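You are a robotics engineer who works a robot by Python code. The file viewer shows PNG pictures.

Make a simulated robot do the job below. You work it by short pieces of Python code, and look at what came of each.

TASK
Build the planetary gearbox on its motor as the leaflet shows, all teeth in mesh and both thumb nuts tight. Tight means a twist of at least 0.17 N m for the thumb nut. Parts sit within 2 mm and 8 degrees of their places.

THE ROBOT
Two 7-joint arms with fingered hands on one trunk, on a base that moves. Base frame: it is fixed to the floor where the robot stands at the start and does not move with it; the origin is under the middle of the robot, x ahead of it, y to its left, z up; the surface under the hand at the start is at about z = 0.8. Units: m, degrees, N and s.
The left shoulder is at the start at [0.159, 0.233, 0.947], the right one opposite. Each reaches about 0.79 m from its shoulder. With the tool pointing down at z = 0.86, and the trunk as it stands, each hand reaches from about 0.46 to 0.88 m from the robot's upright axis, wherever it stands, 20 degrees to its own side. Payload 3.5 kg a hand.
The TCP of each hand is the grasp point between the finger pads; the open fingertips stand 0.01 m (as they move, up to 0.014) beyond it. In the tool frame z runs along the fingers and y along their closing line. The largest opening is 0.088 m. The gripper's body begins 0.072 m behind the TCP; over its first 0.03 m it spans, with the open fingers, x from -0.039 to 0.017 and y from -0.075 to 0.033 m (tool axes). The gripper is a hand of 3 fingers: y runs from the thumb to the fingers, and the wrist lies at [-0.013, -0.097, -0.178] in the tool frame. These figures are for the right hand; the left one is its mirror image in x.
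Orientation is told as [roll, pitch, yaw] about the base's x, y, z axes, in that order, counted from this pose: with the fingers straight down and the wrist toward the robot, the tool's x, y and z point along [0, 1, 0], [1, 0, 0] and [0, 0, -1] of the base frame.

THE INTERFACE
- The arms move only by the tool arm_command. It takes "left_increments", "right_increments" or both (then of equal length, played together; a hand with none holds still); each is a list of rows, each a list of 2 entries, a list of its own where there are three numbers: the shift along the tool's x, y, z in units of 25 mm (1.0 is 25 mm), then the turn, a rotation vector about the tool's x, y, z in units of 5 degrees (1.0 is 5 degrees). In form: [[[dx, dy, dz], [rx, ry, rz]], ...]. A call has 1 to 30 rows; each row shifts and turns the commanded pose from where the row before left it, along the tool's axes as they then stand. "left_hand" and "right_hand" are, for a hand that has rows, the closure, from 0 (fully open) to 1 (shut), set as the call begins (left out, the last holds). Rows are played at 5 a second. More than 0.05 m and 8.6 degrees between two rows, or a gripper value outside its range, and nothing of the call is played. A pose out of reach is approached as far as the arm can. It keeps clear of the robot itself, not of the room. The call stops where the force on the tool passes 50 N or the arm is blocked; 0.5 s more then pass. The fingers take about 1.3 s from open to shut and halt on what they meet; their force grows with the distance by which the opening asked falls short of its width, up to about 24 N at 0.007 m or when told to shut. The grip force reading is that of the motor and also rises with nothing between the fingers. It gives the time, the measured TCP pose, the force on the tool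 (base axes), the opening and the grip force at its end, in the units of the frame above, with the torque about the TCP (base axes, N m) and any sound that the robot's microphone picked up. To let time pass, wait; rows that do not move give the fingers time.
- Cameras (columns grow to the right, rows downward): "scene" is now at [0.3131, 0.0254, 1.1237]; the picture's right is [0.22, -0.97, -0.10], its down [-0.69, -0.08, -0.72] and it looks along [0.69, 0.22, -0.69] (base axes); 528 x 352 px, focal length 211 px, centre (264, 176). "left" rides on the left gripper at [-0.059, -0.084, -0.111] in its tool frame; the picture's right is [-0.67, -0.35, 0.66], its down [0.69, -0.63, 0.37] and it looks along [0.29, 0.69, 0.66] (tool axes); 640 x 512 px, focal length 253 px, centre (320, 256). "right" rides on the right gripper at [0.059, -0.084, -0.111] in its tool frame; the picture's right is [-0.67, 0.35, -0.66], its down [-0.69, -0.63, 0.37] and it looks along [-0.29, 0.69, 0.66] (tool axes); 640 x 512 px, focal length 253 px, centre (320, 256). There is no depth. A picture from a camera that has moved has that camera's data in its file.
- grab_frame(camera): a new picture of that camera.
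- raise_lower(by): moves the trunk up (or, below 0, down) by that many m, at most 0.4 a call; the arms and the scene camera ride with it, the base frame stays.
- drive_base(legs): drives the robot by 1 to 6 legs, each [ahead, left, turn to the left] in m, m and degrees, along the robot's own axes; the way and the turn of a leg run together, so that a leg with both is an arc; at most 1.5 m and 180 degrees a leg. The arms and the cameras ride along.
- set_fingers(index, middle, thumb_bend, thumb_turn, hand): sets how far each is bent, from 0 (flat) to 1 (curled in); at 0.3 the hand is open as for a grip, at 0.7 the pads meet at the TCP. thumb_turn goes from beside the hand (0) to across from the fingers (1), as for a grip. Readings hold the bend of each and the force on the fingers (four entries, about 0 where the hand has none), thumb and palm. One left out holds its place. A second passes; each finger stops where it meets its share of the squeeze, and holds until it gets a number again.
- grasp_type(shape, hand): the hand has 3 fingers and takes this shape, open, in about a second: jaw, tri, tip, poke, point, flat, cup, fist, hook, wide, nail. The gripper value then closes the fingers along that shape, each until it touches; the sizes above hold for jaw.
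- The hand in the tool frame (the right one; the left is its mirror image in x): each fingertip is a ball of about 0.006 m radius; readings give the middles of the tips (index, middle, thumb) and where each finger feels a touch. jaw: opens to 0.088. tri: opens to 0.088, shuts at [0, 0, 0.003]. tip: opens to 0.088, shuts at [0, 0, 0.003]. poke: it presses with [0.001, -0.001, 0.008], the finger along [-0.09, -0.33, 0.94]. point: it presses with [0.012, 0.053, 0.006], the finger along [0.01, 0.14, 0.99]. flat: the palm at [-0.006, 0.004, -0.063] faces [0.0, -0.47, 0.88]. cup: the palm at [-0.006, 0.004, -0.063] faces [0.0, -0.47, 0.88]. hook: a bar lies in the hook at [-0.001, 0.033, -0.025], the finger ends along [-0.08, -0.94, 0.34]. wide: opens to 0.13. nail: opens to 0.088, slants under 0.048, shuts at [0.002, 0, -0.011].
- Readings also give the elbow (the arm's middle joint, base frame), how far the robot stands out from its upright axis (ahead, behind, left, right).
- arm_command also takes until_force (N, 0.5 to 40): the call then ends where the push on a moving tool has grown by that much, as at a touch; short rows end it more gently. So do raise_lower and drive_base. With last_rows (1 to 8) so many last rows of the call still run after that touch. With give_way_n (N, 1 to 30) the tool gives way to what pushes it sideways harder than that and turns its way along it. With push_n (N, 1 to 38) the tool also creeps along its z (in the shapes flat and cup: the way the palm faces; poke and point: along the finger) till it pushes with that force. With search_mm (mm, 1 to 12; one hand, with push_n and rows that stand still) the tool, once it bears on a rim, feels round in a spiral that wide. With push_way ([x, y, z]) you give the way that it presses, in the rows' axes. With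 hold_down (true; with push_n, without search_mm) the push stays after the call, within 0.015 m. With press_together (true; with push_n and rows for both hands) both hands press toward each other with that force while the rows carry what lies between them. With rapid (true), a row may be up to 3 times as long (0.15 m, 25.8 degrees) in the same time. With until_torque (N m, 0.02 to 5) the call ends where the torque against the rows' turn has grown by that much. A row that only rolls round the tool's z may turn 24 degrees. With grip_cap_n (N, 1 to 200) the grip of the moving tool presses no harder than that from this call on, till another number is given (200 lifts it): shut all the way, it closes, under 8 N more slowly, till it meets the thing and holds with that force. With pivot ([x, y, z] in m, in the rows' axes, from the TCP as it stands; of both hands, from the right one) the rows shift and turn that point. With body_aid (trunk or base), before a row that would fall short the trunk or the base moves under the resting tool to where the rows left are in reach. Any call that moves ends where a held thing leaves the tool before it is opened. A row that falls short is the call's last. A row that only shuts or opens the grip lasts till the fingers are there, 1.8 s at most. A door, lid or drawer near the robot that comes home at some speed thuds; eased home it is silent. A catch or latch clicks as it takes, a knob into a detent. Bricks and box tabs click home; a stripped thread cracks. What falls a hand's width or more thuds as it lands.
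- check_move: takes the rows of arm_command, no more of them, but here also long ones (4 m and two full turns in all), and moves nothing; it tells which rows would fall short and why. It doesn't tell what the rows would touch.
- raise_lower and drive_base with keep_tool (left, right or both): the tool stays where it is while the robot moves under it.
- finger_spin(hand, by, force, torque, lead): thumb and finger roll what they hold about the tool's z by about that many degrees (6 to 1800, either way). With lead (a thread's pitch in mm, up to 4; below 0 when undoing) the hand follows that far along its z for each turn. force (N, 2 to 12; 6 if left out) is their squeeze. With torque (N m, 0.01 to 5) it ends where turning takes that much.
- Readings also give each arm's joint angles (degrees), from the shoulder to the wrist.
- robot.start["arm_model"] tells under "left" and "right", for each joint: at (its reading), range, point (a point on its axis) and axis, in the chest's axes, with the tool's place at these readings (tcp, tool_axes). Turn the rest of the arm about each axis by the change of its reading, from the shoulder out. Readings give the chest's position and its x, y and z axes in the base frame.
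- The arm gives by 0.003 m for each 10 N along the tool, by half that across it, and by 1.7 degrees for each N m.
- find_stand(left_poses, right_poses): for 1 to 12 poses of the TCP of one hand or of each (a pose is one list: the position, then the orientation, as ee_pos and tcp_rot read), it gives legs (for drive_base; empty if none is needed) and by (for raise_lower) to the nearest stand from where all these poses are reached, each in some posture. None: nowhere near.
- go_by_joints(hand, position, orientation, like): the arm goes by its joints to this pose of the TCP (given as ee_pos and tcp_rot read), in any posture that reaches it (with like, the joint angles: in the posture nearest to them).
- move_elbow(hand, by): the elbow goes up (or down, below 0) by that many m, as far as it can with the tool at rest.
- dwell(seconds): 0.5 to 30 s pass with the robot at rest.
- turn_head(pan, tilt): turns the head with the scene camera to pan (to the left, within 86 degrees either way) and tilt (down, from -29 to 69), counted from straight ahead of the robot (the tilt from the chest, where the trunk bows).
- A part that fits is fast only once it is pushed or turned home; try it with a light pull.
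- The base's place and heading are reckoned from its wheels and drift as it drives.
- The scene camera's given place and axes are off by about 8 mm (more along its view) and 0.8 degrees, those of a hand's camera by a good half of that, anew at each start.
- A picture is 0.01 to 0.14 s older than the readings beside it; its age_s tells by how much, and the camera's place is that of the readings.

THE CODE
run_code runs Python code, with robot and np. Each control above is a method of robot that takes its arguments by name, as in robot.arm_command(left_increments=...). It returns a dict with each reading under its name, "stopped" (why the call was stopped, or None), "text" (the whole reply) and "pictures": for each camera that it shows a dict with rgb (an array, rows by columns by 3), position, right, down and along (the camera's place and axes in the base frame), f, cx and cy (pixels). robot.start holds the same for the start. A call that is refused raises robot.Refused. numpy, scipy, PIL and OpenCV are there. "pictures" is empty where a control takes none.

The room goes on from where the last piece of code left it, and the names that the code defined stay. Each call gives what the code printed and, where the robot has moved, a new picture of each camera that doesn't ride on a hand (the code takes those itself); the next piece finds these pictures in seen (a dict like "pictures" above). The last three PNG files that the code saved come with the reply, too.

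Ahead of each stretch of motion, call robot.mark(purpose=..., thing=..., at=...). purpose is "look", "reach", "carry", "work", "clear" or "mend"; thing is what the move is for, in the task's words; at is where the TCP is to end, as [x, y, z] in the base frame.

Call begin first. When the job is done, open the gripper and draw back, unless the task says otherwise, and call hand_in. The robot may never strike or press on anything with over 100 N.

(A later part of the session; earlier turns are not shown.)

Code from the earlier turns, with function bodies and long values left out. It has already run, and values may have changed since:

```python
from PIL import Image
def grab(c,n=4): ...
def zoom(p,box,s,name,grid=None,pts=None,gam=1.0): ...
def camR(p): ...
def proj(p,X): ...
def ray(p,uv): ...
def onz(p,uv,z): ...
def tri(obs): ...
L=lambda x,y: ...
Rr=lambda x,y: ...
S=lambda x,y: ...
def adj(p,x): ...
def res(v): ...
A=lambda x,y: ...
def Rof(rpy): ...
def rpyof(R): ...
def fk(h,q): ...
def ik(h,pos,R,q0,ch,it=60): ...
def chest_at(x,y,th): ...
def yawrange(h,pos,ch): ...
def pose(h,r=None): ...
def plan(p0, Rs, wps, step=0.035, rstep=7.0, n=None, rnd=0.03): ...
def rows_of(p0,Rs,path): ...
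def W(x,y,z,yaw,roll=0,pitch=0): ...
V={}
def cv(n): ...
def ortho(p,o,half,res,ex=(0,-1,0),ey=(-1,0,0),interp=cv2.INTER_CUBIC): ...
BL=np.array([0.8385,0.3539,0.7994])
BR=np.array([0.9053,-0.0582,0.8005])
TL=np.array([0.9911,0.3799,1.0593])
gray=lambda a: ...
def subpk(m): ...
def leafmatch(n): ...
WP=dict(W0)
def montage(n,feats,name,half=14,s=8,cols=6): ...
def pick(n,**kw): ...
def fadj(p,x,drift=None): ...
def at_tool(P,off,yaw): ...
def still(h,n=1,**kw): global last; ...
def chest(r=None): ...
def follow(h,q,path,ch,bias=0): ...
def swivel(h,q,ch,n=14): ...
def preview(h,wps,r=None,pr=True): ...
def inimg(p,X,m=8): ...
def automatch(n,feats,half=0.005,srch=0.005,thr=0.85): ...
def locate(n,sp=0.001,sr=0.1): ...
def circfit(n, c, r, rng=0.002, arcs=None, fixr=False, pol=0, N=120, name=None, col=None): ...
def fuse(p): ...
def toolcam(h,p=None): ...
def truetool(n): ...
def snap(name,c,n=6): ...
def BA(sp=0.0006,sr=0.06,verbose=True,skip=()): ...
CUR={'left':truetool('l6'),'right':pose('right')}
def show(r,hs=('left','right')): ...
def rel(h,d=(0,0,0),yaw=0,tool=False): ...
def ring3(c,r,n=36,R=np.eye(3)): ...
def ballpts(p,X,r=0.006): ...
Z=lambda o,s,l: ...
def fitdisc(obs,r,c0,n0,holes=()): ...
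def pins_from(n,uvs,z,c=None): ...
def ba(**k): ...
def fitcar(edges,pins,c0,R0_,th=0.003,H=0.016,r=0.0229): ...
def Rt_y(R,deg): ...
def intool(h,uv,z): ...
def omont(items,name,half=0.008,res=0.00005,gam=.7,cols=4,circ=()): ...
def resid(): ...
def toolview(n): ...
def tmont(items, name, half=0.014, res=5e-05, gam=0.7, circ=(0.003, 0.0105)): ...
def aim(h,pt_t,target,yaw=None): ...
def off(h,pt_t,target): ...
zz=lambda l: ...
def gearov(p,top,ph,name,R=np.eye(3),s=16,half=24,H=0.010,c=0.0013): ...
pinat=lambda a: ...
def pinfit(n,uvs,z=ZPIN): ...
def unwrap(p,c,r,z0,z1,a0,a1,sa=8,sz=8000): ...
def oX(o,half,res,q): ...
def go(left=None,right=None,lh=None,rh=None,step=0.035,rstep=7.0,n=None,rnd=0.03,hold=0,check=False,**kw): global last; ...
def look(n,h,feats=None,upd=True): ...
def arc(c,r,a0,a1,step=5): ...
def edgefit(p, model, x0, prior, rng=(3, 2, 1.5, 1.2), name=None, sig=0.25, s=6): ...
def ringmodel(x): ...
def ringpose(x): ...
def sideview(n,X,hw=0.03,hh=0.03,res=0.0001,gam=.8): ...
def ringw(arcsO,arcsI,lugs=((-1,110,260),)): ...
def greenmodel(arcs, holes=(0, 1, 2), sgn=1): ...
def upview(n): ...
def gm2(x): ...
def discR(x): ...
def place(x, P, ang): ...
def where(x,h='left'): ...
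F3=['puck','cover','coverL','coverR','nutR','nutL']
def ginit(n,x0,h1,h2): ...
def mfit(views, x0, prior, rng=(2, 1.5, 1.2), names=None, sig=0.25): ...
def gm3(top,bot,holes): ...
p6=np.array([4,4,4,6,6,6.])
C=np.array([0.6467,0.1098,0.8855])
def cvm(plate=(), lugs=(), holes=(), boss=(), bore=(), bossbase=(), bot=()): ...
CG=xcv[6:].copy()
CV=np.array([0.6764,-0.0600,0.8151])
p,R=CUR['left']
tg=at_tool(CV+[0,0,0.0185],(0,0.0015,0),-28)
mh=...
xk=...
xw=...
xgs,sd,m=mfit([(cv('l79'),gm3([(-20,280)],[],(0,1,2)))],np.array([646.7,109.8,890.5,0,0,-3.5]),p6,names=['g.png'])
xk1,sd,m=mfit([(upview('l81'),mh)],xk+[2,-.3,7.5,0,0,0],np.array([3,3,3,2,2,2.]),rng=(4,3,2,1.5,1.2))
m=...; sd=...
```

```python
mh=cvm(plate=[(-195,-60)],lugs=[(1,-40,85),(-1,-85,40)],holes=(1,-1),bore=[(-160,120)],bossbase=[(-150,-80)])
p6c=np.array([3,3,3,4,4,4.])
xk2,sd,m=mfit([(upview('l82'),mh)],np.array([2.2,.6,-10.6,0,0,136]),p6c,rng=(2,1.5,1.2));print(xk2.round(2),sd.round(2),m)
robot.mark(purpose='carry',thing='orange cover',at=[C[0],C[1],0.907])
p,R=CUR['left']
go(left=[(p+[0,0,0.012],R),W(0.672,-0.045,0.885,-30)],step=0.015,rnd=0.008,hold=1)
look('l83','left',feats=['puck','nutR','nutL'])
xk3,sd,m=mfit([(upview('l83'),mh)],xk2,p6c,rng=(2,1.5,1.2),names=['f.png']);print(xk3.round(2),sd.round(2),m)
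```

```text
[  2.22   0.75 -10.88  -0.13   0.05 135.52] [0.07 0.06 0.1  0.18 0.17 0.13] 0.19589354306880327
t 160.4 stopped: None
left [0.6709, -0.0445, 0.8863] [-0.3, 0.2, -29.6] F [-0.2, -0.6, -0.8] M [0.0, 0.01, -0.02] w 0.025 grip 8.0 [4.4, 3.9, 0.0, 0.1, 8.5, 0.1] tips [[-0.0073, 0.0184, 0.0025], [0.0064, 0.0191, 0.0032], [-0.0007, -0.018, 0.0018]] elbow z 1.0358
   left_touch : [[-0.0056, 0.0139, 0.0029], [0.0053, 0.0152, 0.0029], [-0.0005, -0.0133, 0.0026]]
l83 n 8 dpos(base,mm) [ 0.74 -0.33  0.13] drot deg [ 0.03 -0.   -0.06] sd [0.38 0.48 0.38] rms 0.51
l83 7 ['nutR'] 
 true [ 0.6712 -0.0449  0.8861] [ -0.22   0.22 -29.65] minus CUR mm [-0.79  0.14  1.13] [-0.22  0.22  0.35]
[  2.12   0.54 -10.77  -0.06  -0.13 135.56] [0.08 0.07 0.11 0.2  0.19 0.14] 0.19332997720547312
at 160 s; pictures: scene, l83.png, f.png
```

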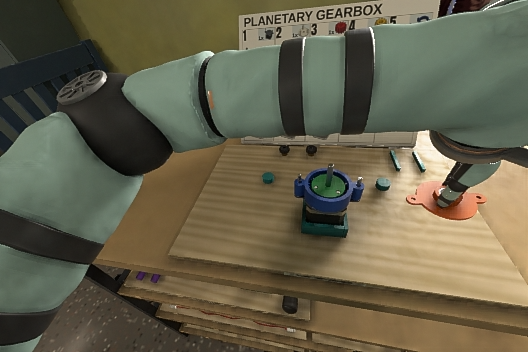

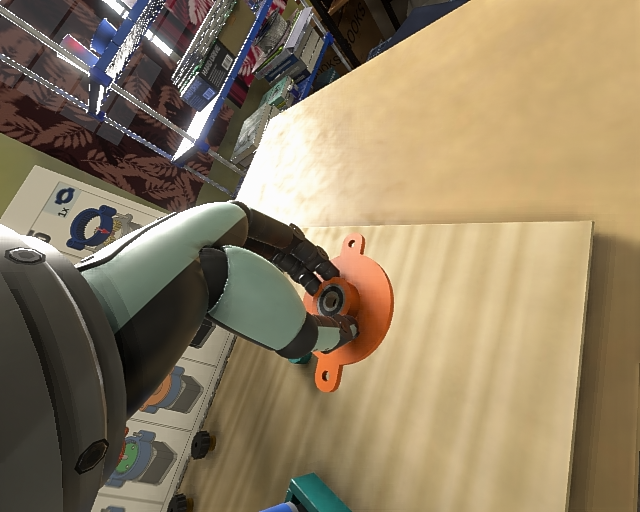

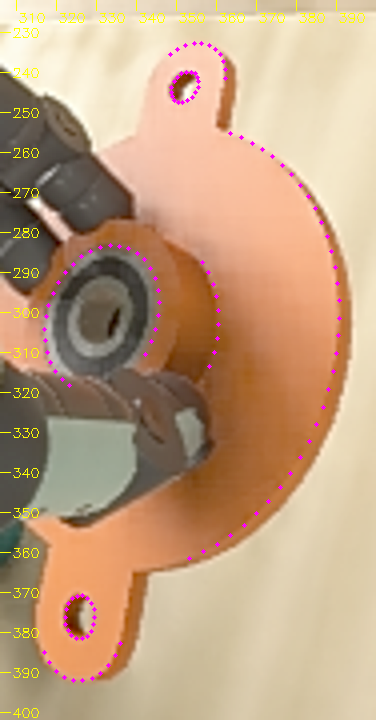

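```python
C=np.array([0.6468,0.1096,0.8855])
tg=place(xk3,[C[0],C[1],0.937],98.6);print(tg[0],rpyof(tg[1]))
go(left=[W(0.665,-0.015,0.945,-32),(tg[0]+[0.001,-0.012,0.016],tg[1]),tg],rnd=0.015,step=0.03,hold=2)
look('l84','left',feats=['puck','nutR','nutL'])
xk4,sd,m=mfit([(upview('l84'),mh)],xk3,p6c,rng=(2,1.5,1.2),names=['f.png']);print(xk4.round(2),sd.round(2),m);print(where(xk4))
zoom(V['l84'],(280,220,450,410),5,'a.png',10,gam=.7)
snap('s84','scene');zoom(V['s84'],(285,130,385,215),10,'c.png',10,gam=.6)
```

```text
[0.6448 0.1104 0.9478] [  0.0566   0.1319 -36.9585]
t 162.8 stopped: None
left [0.6434, 0.1101, 0.9483] [0.0, -0.2, -36.8] F [0.4, -1.3, -0.3] M [0.04, 0.0, 0.0] w 0.0233 grip 8.3 [3.9, 3.5, 0.1, 0.1, 7.6, 0.0] tips [[-0.0073, 0.0184, 0.0025], [0.0084, 0.0179, 0.0031], [-0.0008, -0.0185, 0.0033]] elbow z 1.0468
   left_mean force : [-0.22, -0.49, -0.51]
   left_touch : [[-0.0053, 0.0138, 0.0027], [0.0052, 0.0139, 0.0028], [-0.0007, -0.0136, 0.0025]]
   right_mean force : [0.0, 0.38, 0.26]
l84 n 22 dpos(base,mm) [-0.18  0.4   0.11] drot deg [-0.03 -0.01  0.04] sd [0.33 0.41 0.27] rms 0.46
l84 21 ['nutL'] 
 true [0.6433 0.1111 0.9474] [  0.03  -0.25 -36.86] minus CUR mm [-1.46  0.72 -0.36] [-0.02 -0.38  0.1 ]
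[  1.71   0.14 -10.89  -1.9   -0.75 138.37] [0.07 0.06 0.11 0.18 0.17 0.13] 0.1960327239800712
(array([0.6448, 0.1102, 0.9365]), array([  0.7351,   1.987 , 101.5185]))
at 163 s; pictures: scene, a.png, s84.png, c.png
```

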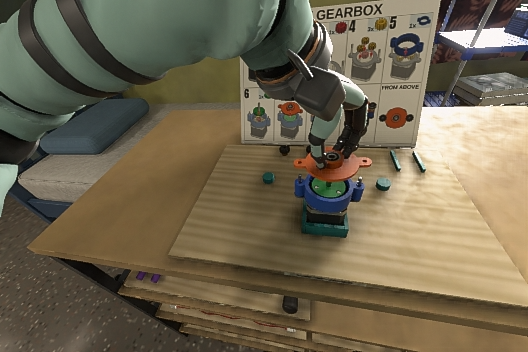

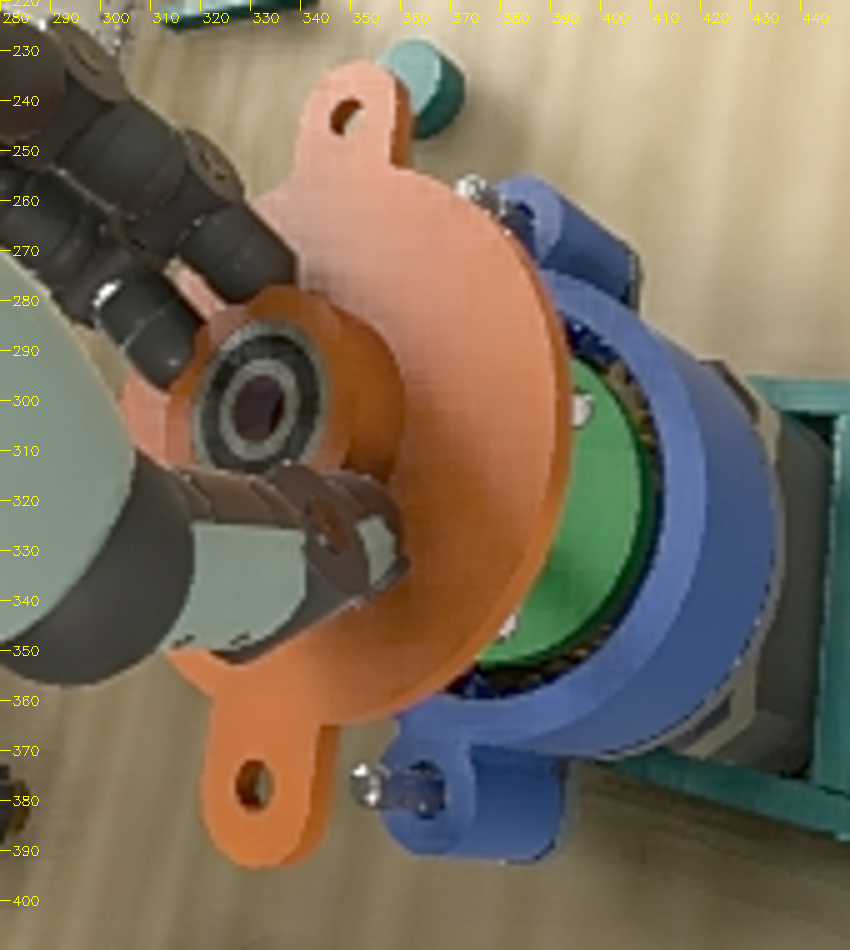

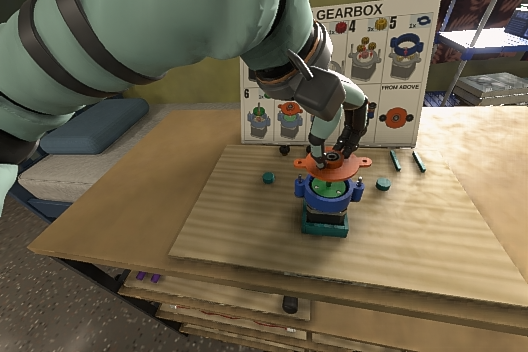

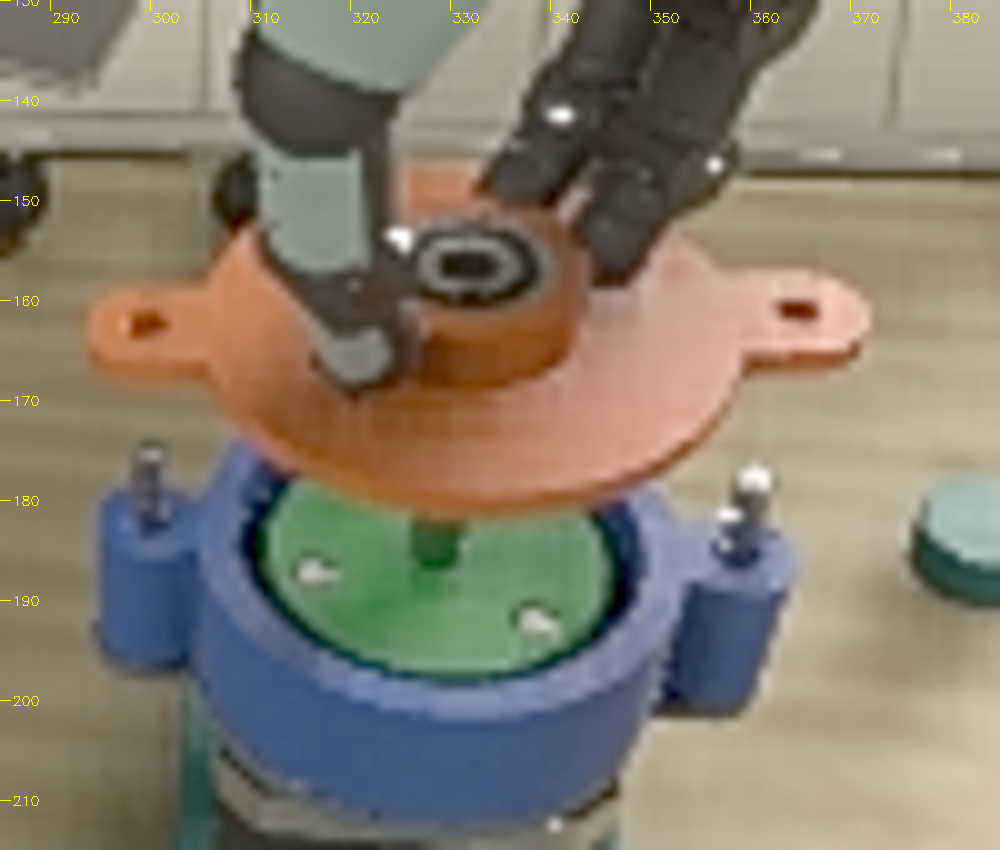

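```python
rw2=ringw([(25,165)],[(20,160)],((1,-100,120),(-1,150,260)))
xw,sd,m=mfit([(cv('l84'),rw2)],np.array([646.8,109.6,893.75,98.6]),np.array([2,2,.3,2.]),names=['g.png']);print(xw,sd,m)
print(onz(cv('l84'),(353.3,377),0.9084),onz(cv('l84'),(374.3,257.7),0.9084))
tg=place(xk4,[xw[0]*1e-3,xw[1]*1e-3,0.9345],xw[3]);print(tg[0]-CUR['left'][0],rpyof(tg[1]))
go(left=[tg],step=0.003,rstep=3,hold=2)
look('l85','left',feats=['puck','nutR','nutL'])
xk5,sd,m=mfit([(upview('l85'),mh)],xk4,p6c,rng=(2,1.5,1.2),names=['f.png']);print(xk5.round(2),sd.round(2),m);print(where(xk5))
xw,sd,m=mfit([(cv('l85'),rw2)],xw,np.array([2,2,.3,2.]),names=['g.png']);print(xw,sd,m)
```

```text
[646.8275 109.4191 894.2846  98.7626] [0.0723 0.0355 0.153  0.1079] 0.12939236407487759
[0.6403 0.15   0.9084] [0.6522 0.0685 0.9084]
[ 0.002  -0.0011 -0.002 ] [  1.902    0.7487 -39.5943]
t 163.9 stopped: None
left [0.6442, 0.1102, 0.9447] [2.3, 0.7, -39.6] F [-0.4, -0.1, -0.7] M [-0.02, 0.01, 0.01] w 0.0228 grip 8.1 [4.1, 4.4, 0.1, 0.1, 8.0, 0.0] tips [[-0.0073, 0.0184, 0.0025], [0.007, 0.0188, 0.0028], [-0.0008, -0.0185, 0.0033]] elbow z 1.0494
   left_mean force : [-0.05, -0.4, -0.71]
   left_touch : [[-0.0063, 0.0135, 0.0026], [0.0053, 0.0148, 0.0026], [-0.0008, -0.014, 0.0034]]
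   right_mean force : [-0.56, 0.05, -0.26]
l85 n 22 dpos(base,mm) [0.61 0.58 0.66] drot deg [ 0.04 -0.02  0.03] sd [0.4  0.43 0.29] rms 0.26
l85 21 ['nutL'] 
 true [0.6451 0.1105 0.9451] [  2.09   0.75 -39.65] minus CUR mm [-0.15  0.44 -0.27] [ 0.19 -0.   -0.06]
[  1.65   0.13 -10.95  -0.89  -0.15 136.37] [0.08 0.06 0.11 0.19 0.18 0.13] 0.19771175008255154
(array([0.6466, 0.1099, 0.9342]), array([-0.4609, -1.2608, 96.7156]))
[646.7547 109.7569 894.378   98.6091] [0.0699 0.0357 0.1442 0.1014] 0.1509844050324259
at 164 s; pictures: scene, l85.png, f.png, g.png
```

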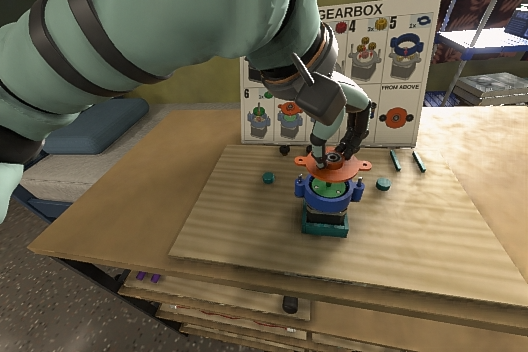

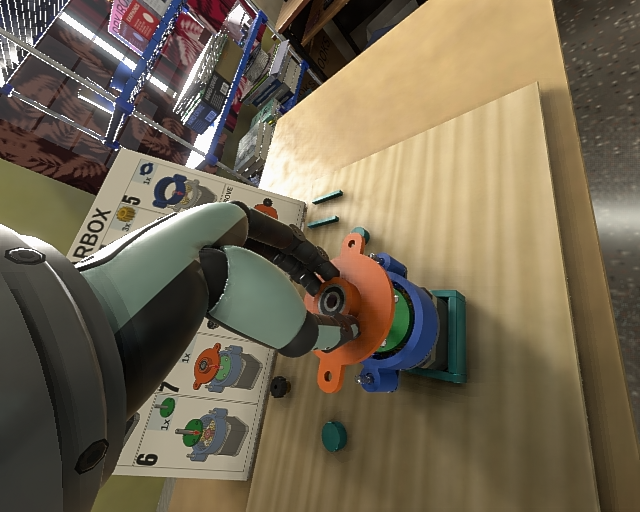

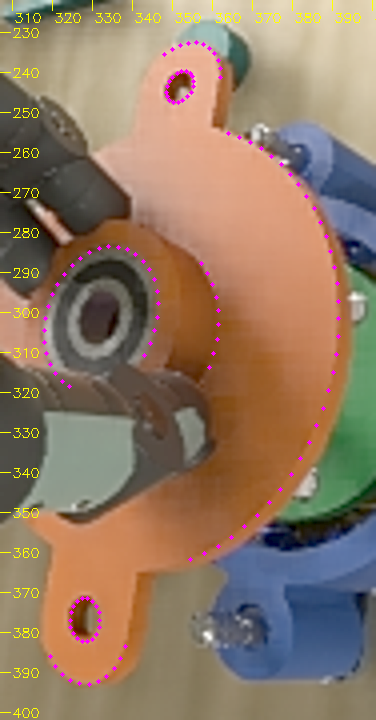

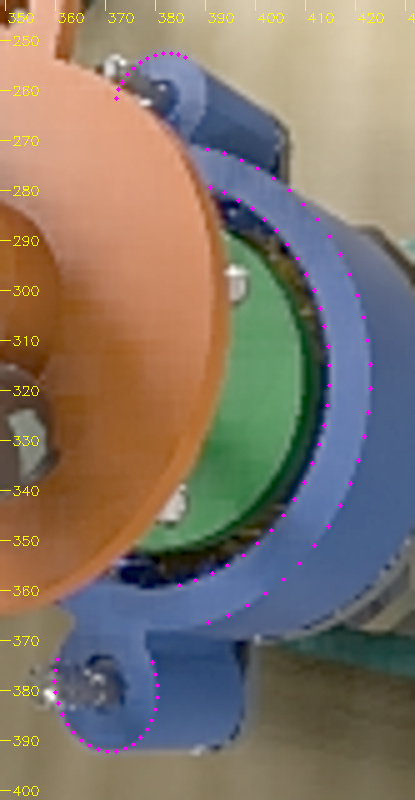

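```python
xm=xk5.copy();xm[3:6]=[-0.9,-0.3,136.7]
a=place(xm,[0.6467,0.1097,0.931],98.6);b=(a[0]+[0,0,-0.017],a[1])
go(left=[a,b],step=0.0025,rnd=0.0005,hold=1,until_force=3)
look('l86','left',feats=['puck','nutR','nutL'])
xk6,sd,m=mfit([(upview('l86'),mh)],xk5,p6c,rng=(2,1.5,1.2),names=['f.png']);print(xk6.round(2),sd.round(2),m);print(where(xk6))
zoom(V['l86'],(280,220,450,410),5,'a.png',10,gam=.7)
snap('s86','scene');zoom(V['s86'],(285,130,385,215),10,'c.png',10,gam=.6)
```

```text
t 166.7 stopped: None
left [0.6453, 0.1097, 0.9253] [0.8, 0.3, -38.3] F [1.0, 0.2, -0.6] M [-0.05, -0.02, -0.03] w 0.0216 grip 7.5 [2.9, 3.4, 0.0, 0.1, 6.6, 0.0] tips [[-0.007, 0.0152, 0.0037], [0.0079, 0.0165, 0.0023], [-0.0004, -0.0139, 0.0023]] elbow z 1.0387
   left_touch : [[-0.0059, 0.0142, 0.003], [0.0036, 0.0156, 0.0083], [0.0001, -0.014, 0.002]]
l86 n 23 dpos(base,mm) [ 0.32  0.48 -0.14] drot deg [-0.05 -0.04  0.03] sd [0.36 0.44 0.3 ] rms 0.8
l86 21 ['puck', 'nutL'] 
 true [0.6459 0.1108 0.9251] [  0.82   0.28 -38.43] minus CUR mm [0.64 0.4  0.15] [-0.08 -0.02 -0.33]
[  1.01   0.11 -11.39  -3.41   4.03 135.34] [0.08 0.06 0.11 0.16 0.16 0.13] 0.19783184275873297
(array([0.6468, 0.1105, 0.9137]), array([ 4.8699, -1.2409, 96.8934]))
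at 167 s; pictures: scene, a.png, s86.png, c.png
```

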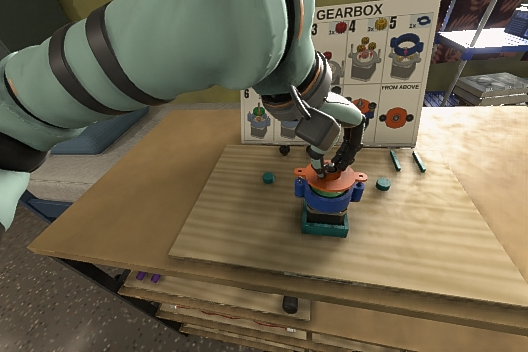

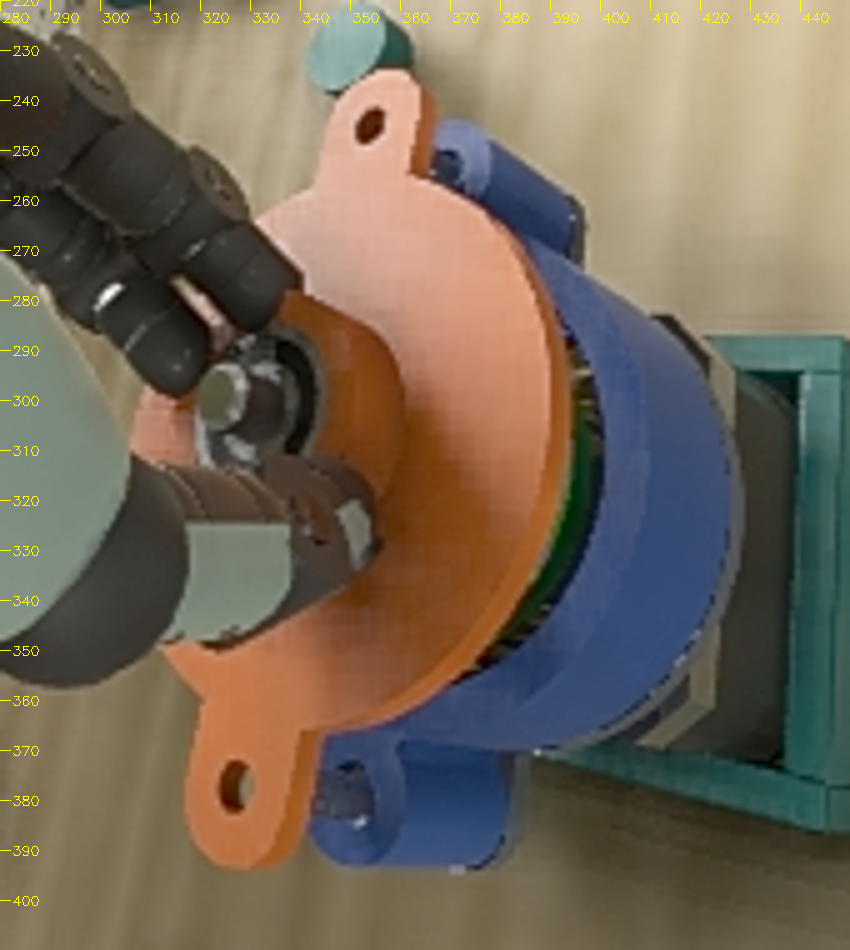

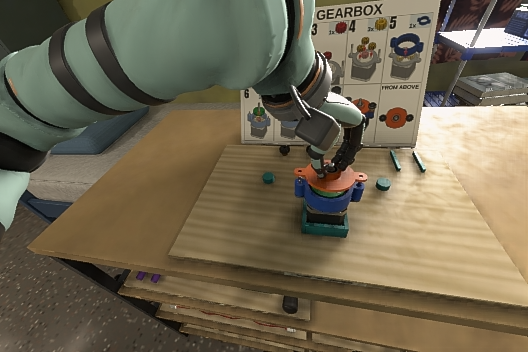

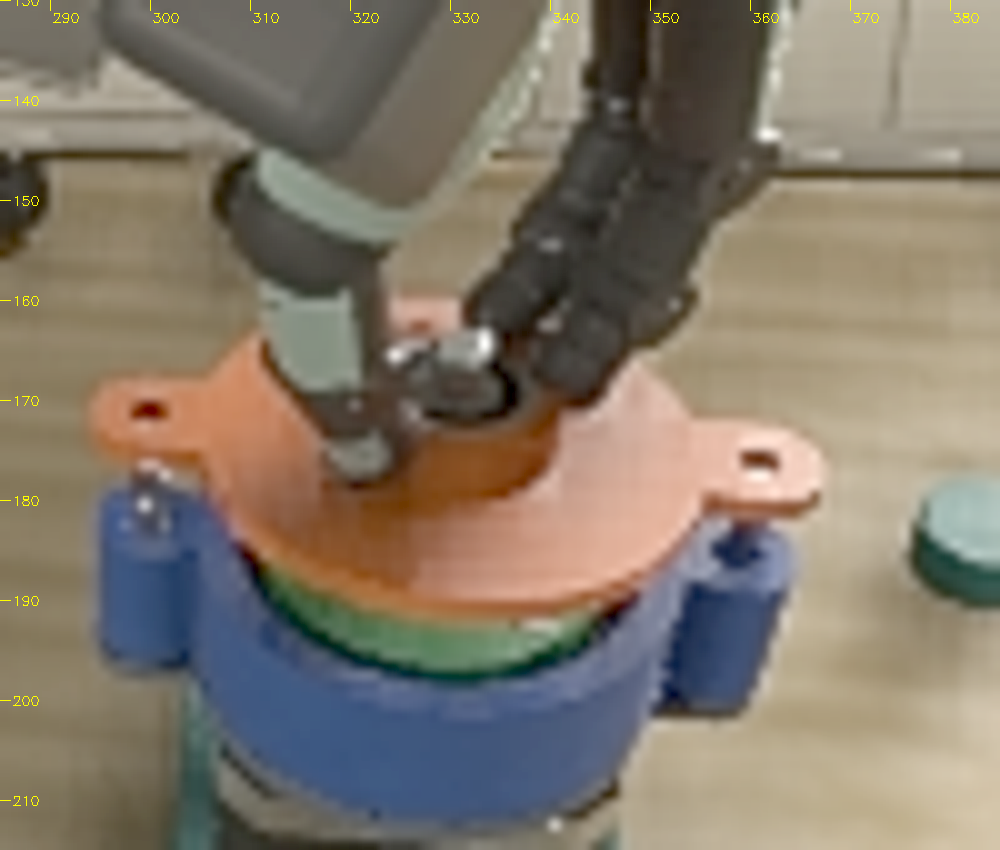

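```python
cw,_=where(xk6)
xm=xk6.copy();xm[3:5]*=0.7
a=place(xm,[cw[0]-0.0001,cw[1]-0.0006,0.9128],98.6);b=(a[0]+[0,0,-0.008],a[1]);print(a[0]-CUR['left'][0],rpyof(a[1]))
go(left=[a],n=1,hold=0)
go(left=[b],step=0.002,hold=1,until_force=3)
look('l87','left',feats=['puck','nutR','nutL'])
xk7,sd,m=mfit([(upview('l87'),mh)],xk6,p6c,rng=(4,3,2,1.5,1.2),names=['f.png']);print(xk7.round(2),sd.round(2),m);print(where(xk7))
zoom(V['l87'],(280,220,450,410),5,'a.png',10,gam=.7)
snap('s87','scene');zoom(V['s87'],(285,130,385,215),10,'c.png',10,gam=.6)
```

```text
[-0.0008 -0.0005 -0.001 ] [  2.3878  -2.8193 -36.7991]
t 167.3 stopped: None
left [0.6435, 0.1088, 0.9243] [2.4, -2.9, -36.7] F [-1.2, 0.3, -0.8] M [0.0, 0.0, 0.03] w 0.0216 grip 7.8 [2.5, 3.5, 0.1, 0.0, 6.0, 0.0] tips [[-0.007, 0.0152, 0.0037], [0.0079, 0.0165, 0.0023], [-0.0004, -0.0139, 0.0023]] elbow z 1.0368
   left_touch : [[-0.0059, 0.0139, 0.003], [0.0038, 0.015, 0.0086], [-0.0002, -0.0132, 0.0019]]
t 169.1 stopped: None
left [0.644, 0.1102, 0.9169] [2.5, -2.8, -36.7] F [-0.2, -0.1, 0.4] M [-0.01, -0.03, 0.0] w 0.0191 grip 7.7 [2.4, 3.9, 0.1, 0.1, 5.7, 0.0] tips [[-0.0071, 0.0135, 0.0027], [0.0081, 0.0164, 0.0028], [-0.0002, -0.0144, 0.0025]] elbow z 1.03
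   left_touch : [[-0.0059, 0.0143, 0.003], [0.0049, 0.0155, 0.0092], [-0.0003, -0.0149, 0.0031]]
l87 n 22 dpos(base,mm) [ 0.09  0.46 -0.61] drot deg [-0.06  0.05  0.05] sd [0.34 0.42 0.29] rms 0.3
l87 20 ['puck', 'nutL'] 
 true [0.6443 0.1101 0.916 ] [  2.43  -2.81 -36.76] minus CUR mm [-0.84 -0.25 -0.12] [0.04 0.01 0.04]
[  0.99   0.35 -12.23  -6.24   3.87 134.78] [0.08 0.06 0.11 0.16 0.16 0.13] 0.2229222319582451
(array([0.6461, 0.1098, 0.9038]), array([ 3.4361,  1.9543, 98.0669]))
at 169 s; pictures: scene, a.png, s87.png, c.png
```

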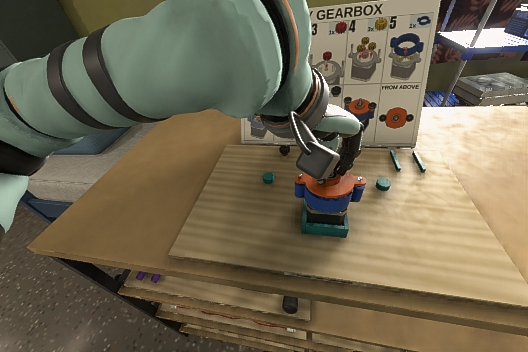

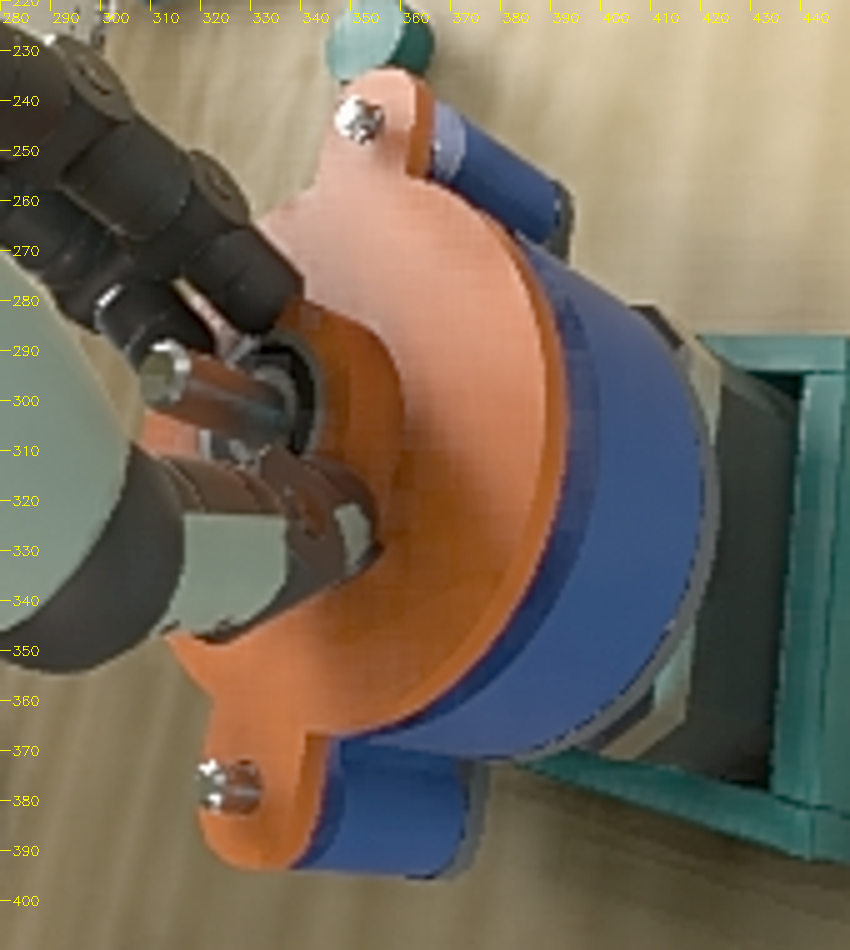

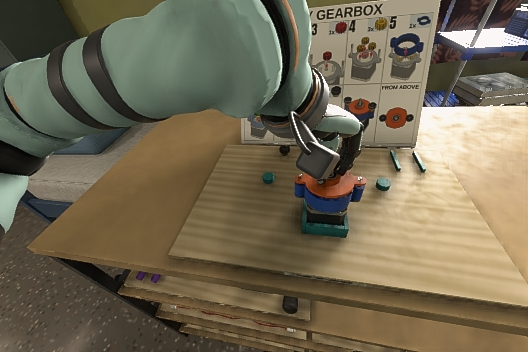

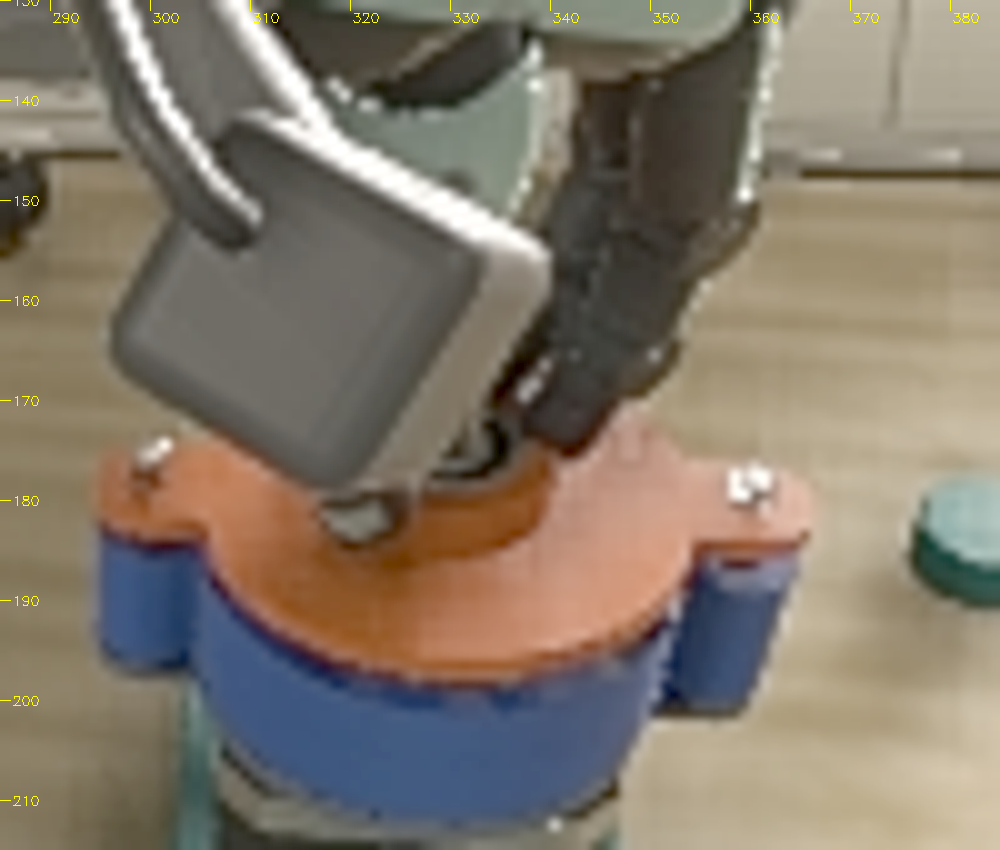

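```python
robot.mark(purpose='work',thing='orange cover',at=[0.6445,0.110,0.907])
go(left=[rel('left',(0.0004,0,-0.0095))],step=0.002,hold=1,until_force=4)
look('l88','left',feats=['puck','nutR','nutL'])
xk8,sd,m=mfit([(upview('l88'),mh)],xk7,p6c,rng=(4,3,2,1.5,1.2),names=['f.png']);print(xk8.round(2),sd.round(2),m);print(where(xk8))
zoom(V['l88'],(280,220,450,410),5,'a.png',10,gam=.7)
```

```text
t 170.6 stopped: stopped in row 5 (left hand): the force on the tool changed by as much as was asked; the commanded pose now lies on the row's line, as far along as the tool got
left [0.6442, 0.1112, 0.916] [2.5, -2.9, -36.8] F [-0.3, -0.3, 6.2] M [-0.02, -0.08, -0.03] w 0.0173 grip 7.7 [2.0, 8.7, 0.0, 0.0, 5.5, 0.0] tips [[-0.0067, 0.0121, 0.003], [0.0074, 0.0147, 0.0025], [0.0012, -0.0118, 0.001]] elbow z 1.0304
   left_touch : [[-0.0046, 0.0135, 0.0079], [0.0068, 0.0133, 0.0078], [0.0019, -0.0146, 0.0081]]
   stopped in row 5 (left hand) : the force on the tool changed by as much as was asked; the commanded pose now lies on the row's line, as far along as the tool got
 CUR from reading left
l88 n 22 dpos(base,mm) [ 0.65 -0.43  0.07] drot deg [-0.03  0.01  0.01] sd [0.33 0.41 0.28] rms 0.89
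l88 20 ['puck', 'nutL'] 
 true [0.6448 0.1105 0.9152] [  2.47  -2.93 -36.74] minus CUR mm [ 0.6  -0.67 -0.84] [-0.03 -0.03  0.06]
[  0.26  -0.92 -12.45 -11.88   5.84 136.41] [0.09 0.08 0.15 0.22 0.24 0.23] 0.32143751770620915
(array([0.6453, 0.1097, 0.9027]), array([ 8.8319,  4.3629, 99.8867]))
at 171 s; pictures: scene, l88.png, f.png, a.png
```

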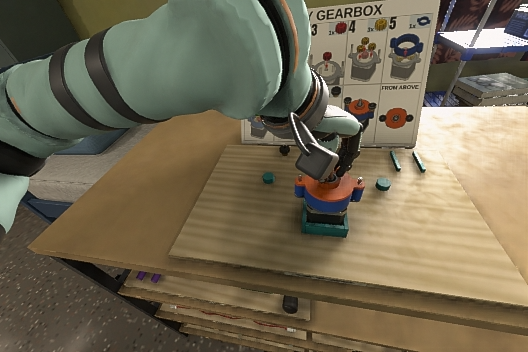

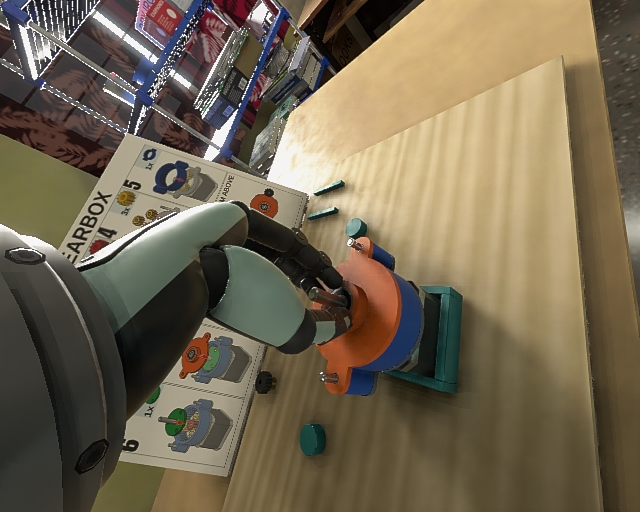

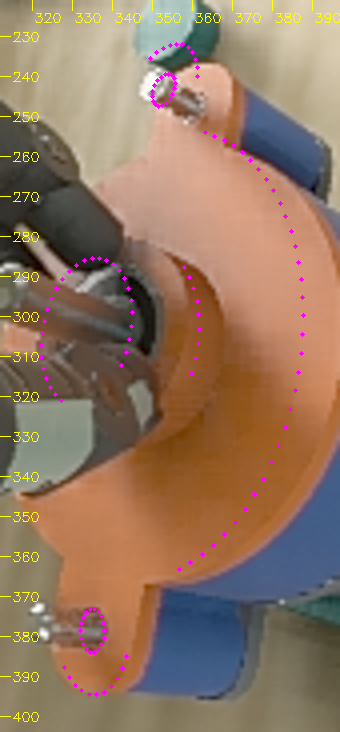

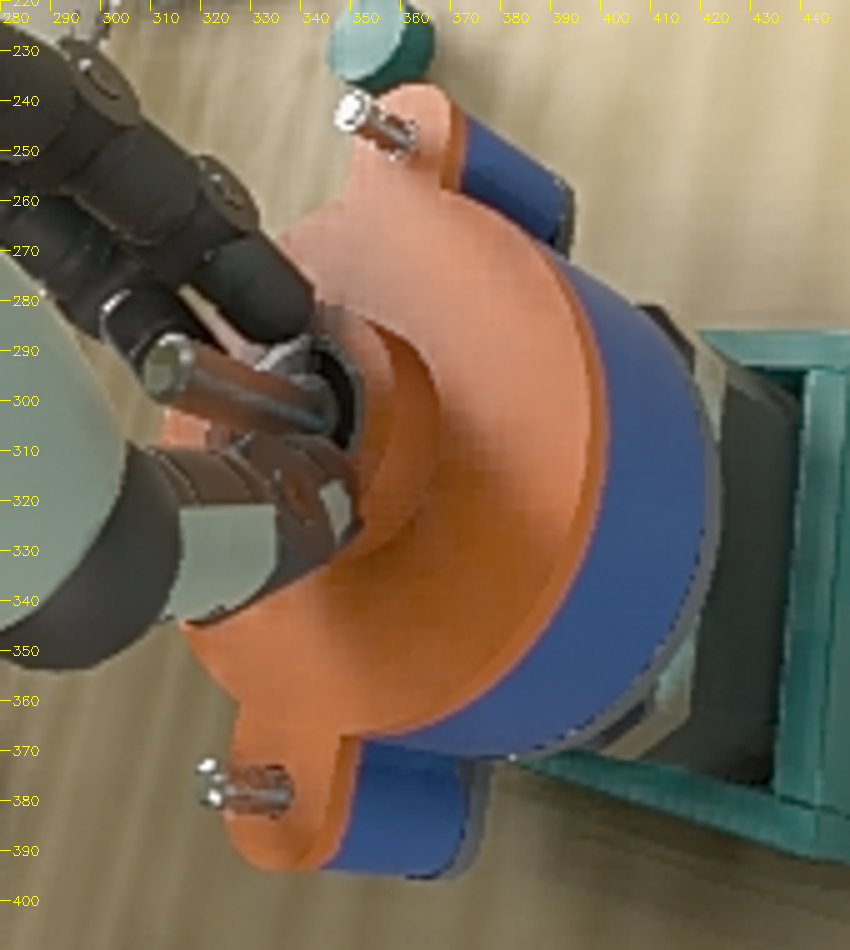

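```python
robot.mark(purpose='clear',thing='orange cover',at=[0.655,0.115,0.955])
p,R=CUR['left']
go(left=[(p+[0,0,0.004],R),(p+[0,0,0.02],R),W(0.650,0.113,0.955,-33)],lh=0.5,step=0.008,rnd=0.005,hold=1)
look('l89','left',feats=['puck','nutR','nutL'])
mw=cvm(plate=[(115,260),(-60,80)],lugs=[(1,-85,85),(-1,-85,85)],boss=[(-90,90)],bore=[(100,260)],bossbase=[(130,230)])
xk9,sd,m=mfit([(cv('l89'),mw)],np.array([646.7,109.8,897,0,0,98.6]),p6c,rng=(3,2,1.5,1.2),names=['f.png']);print(xk9.round(2),sd.round(2),m)
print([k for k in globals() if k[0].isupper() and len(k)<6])
print(WP['nutR'],WP['nutL'])
c=[]
for n in V:
    if V[n]['cam']!='left':continue
    p=cv(n);X=WP['nutR'];uv=proj(p,X);d=X-p['position']
    if d@p['along']>0 and 20<uv[0]<620 and 20<uv[1]<500: c.append((round(float(np.linalg.norm(d)),3),n,uv.round(0)))
c.sort(key=lambda a:a[0]);print(c[:14])
```

```text
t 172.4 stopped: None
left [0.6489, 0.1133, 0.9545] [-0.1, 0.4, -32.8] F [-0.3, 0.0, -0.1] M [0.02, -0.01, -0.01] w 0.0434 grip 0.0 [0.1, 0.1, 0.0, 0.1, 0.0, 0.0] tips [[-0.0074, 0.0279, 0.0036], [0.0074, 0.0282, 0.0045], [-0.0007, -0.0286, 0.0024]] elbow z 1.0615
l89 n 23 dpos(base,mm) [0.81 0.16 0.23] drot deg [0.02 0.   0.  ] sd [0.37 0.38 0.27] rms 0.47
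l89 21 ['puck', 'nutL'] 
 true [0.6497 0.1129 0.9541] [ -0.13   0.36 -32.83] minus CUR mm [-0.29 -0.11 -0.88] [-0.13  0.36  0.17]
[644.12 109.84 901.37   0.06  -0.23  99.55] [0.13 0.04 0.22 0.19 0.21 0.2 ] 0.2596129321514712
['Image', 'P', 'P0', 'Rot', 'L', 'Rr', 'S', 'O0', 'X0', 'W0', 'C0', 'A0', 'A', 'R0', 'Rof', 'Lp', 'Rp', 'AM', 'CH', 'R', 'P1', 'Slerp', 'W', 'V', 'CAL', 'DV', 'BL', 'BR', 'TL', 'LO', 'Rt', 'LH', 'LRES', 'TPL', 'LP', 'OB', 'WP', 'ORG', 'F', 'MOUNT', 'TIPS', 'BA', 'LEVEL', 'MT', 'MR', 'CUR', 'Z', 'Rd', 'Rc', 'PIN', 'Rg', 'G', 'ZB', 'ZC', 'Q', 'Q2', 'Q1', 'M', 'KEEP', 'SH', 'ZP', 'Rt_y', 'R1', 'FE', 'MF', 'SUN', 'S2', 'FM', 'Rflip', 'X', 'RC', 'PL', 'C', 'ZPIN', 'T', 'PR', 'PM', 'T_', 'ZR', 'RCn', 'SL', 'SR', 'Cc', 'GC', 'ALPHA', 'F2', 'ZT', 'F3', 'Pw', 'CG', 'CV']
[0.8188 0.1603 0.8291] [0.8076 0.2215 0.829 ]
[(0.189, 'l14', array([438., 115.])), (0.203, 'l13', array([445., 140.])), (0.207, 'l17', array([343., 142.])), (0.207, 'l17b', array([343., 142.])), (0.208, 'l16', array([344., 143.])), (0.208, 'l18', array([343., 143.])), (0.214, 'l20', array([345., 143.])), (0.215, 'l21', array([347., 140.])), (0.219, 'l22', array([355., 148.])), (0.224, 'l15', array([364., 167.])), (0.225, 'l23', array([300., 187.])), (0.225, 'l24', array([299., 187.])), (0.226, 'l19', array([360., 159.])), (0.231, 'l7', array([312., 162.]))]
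at 172 s; pictures: scene, l89.png, f.png
```

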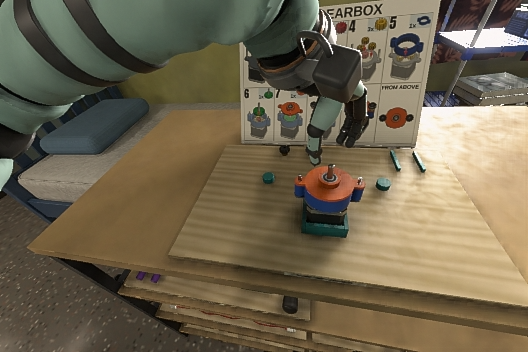

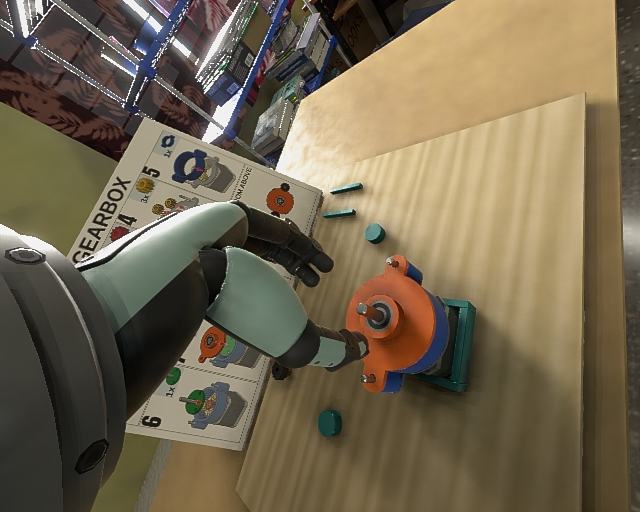

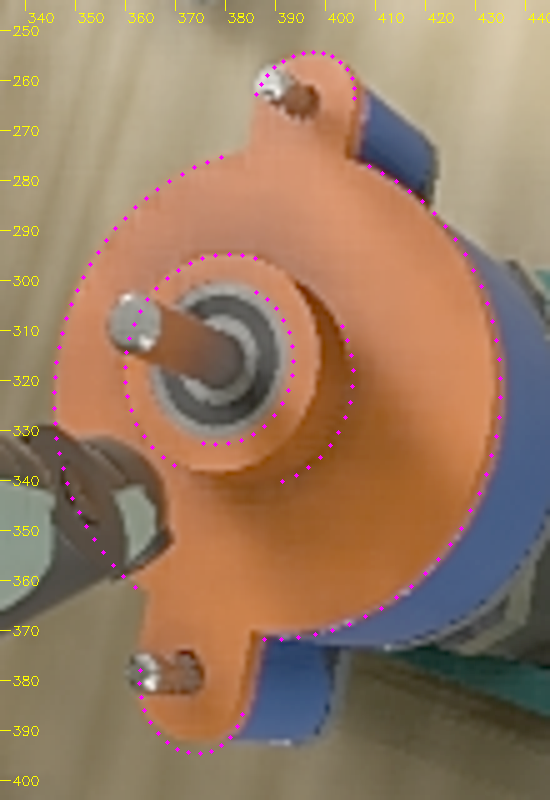

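```python
mw=cvm(plate=[(-60,60)],bot=[(125,255)],lugs=[(1,-85,-10),(-1,10,85)],boss=[(-60,60)],bore=[(100,260)],bossbase=[(130,230)])
xk9,sd,m=mfit([(cv('l89'),mw)],np.array([646.7,109.8,897,0,0,98.6]),p6c,rng=(1.5,1.2,1.0));print(xk9.round(2),sd.round(2),m)
print('studs',onz(cv('l89'),(361.0,378.3),0.9084),onz(cv('l89'),(386.3,260.2),0.9084))
print('BL',BL,'BR',BR,'TL',TL)
NR=WP['nutR'].copy();NL=WP['nutL'].copy()
Image.fromarray(np.vstack([np.hstack([sideview(n,X-[0,0,0.008],0.02,res=0.0001,gam=.5) for n in r]) for r,X in ((['l14','l17','l80','l83'],NR),(['l14','l62','l75','l86'],NL))])).save('a.png')
```

```text
[644.87 109.68 900.55   0.36  -0.13  99.16] [0.11 0.04 0.2  0.21 0.2  0.28] 0.17591324401966218
studs [0.6422 0.1514 0.9084] [0.655  0.0696 0.9084]
BL [0.8385 0.3539 0.7994] BR [ 0.9053 -0.0582  0.8005] TL [0.9911 0.3799 1.0593]
at 172 s; pictures: a.png
```

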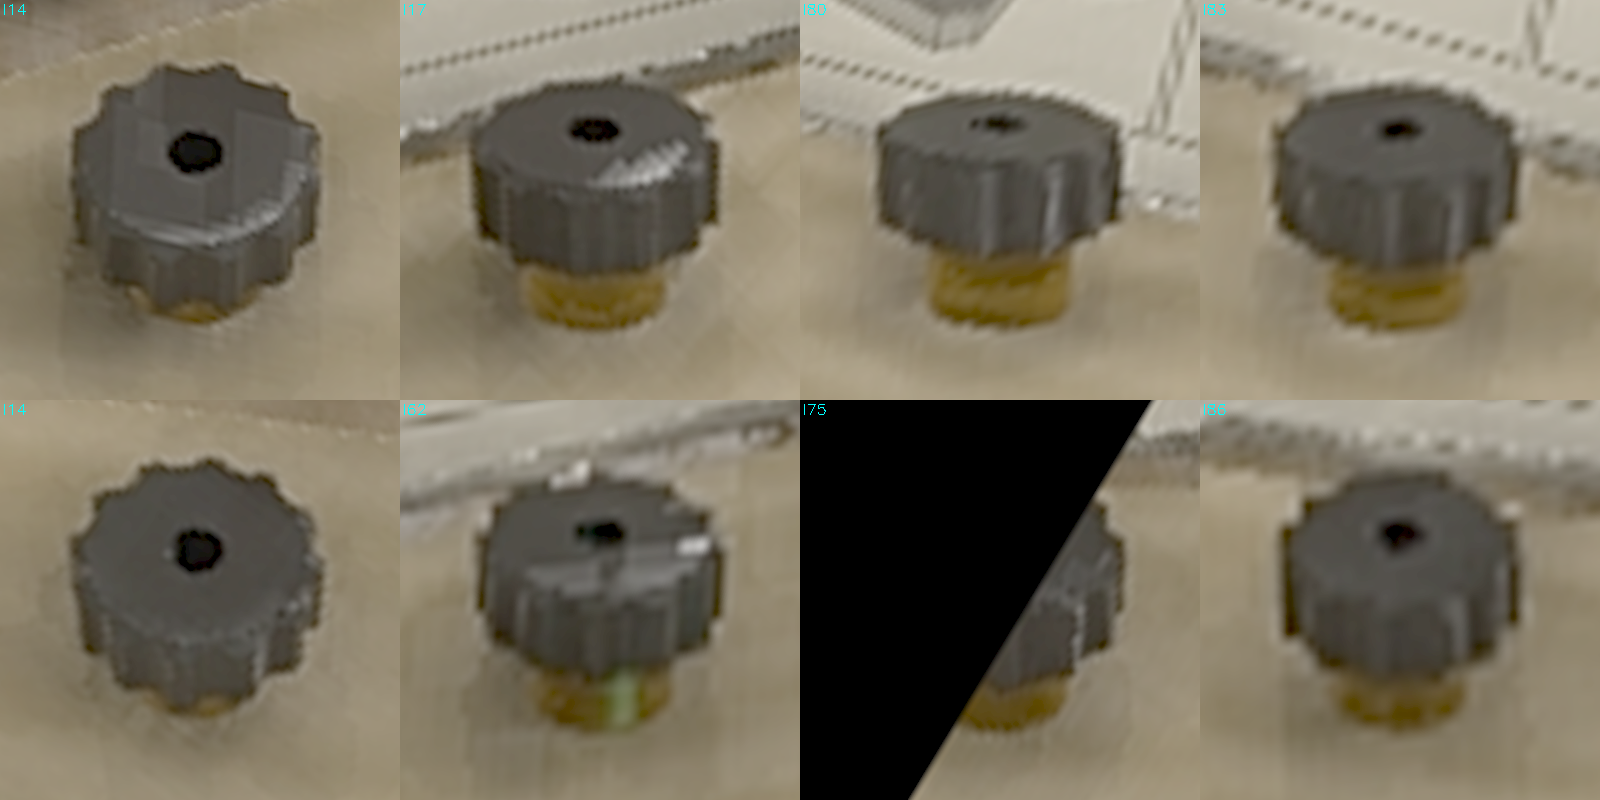

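```python
snap('s89','scene')
zoom(V['s84'],(285,150,385,240),8,'a.png',10,gam=.6);zoom(V['s89'],(285,150,385,240),8,'b.png',10,gam=.6)
Image.fromarray(np.hstack([np.array(Image.open(f)) for f in ('a.png','b.png')])).save('c.png')
zoom(V['l89'],(335,245,485,405),6,'a.png',10,gam=.7)
Image.open('c.png').save('c.png')
```

```text
at 172 s; pictures: b.png, a.png, c.png
```

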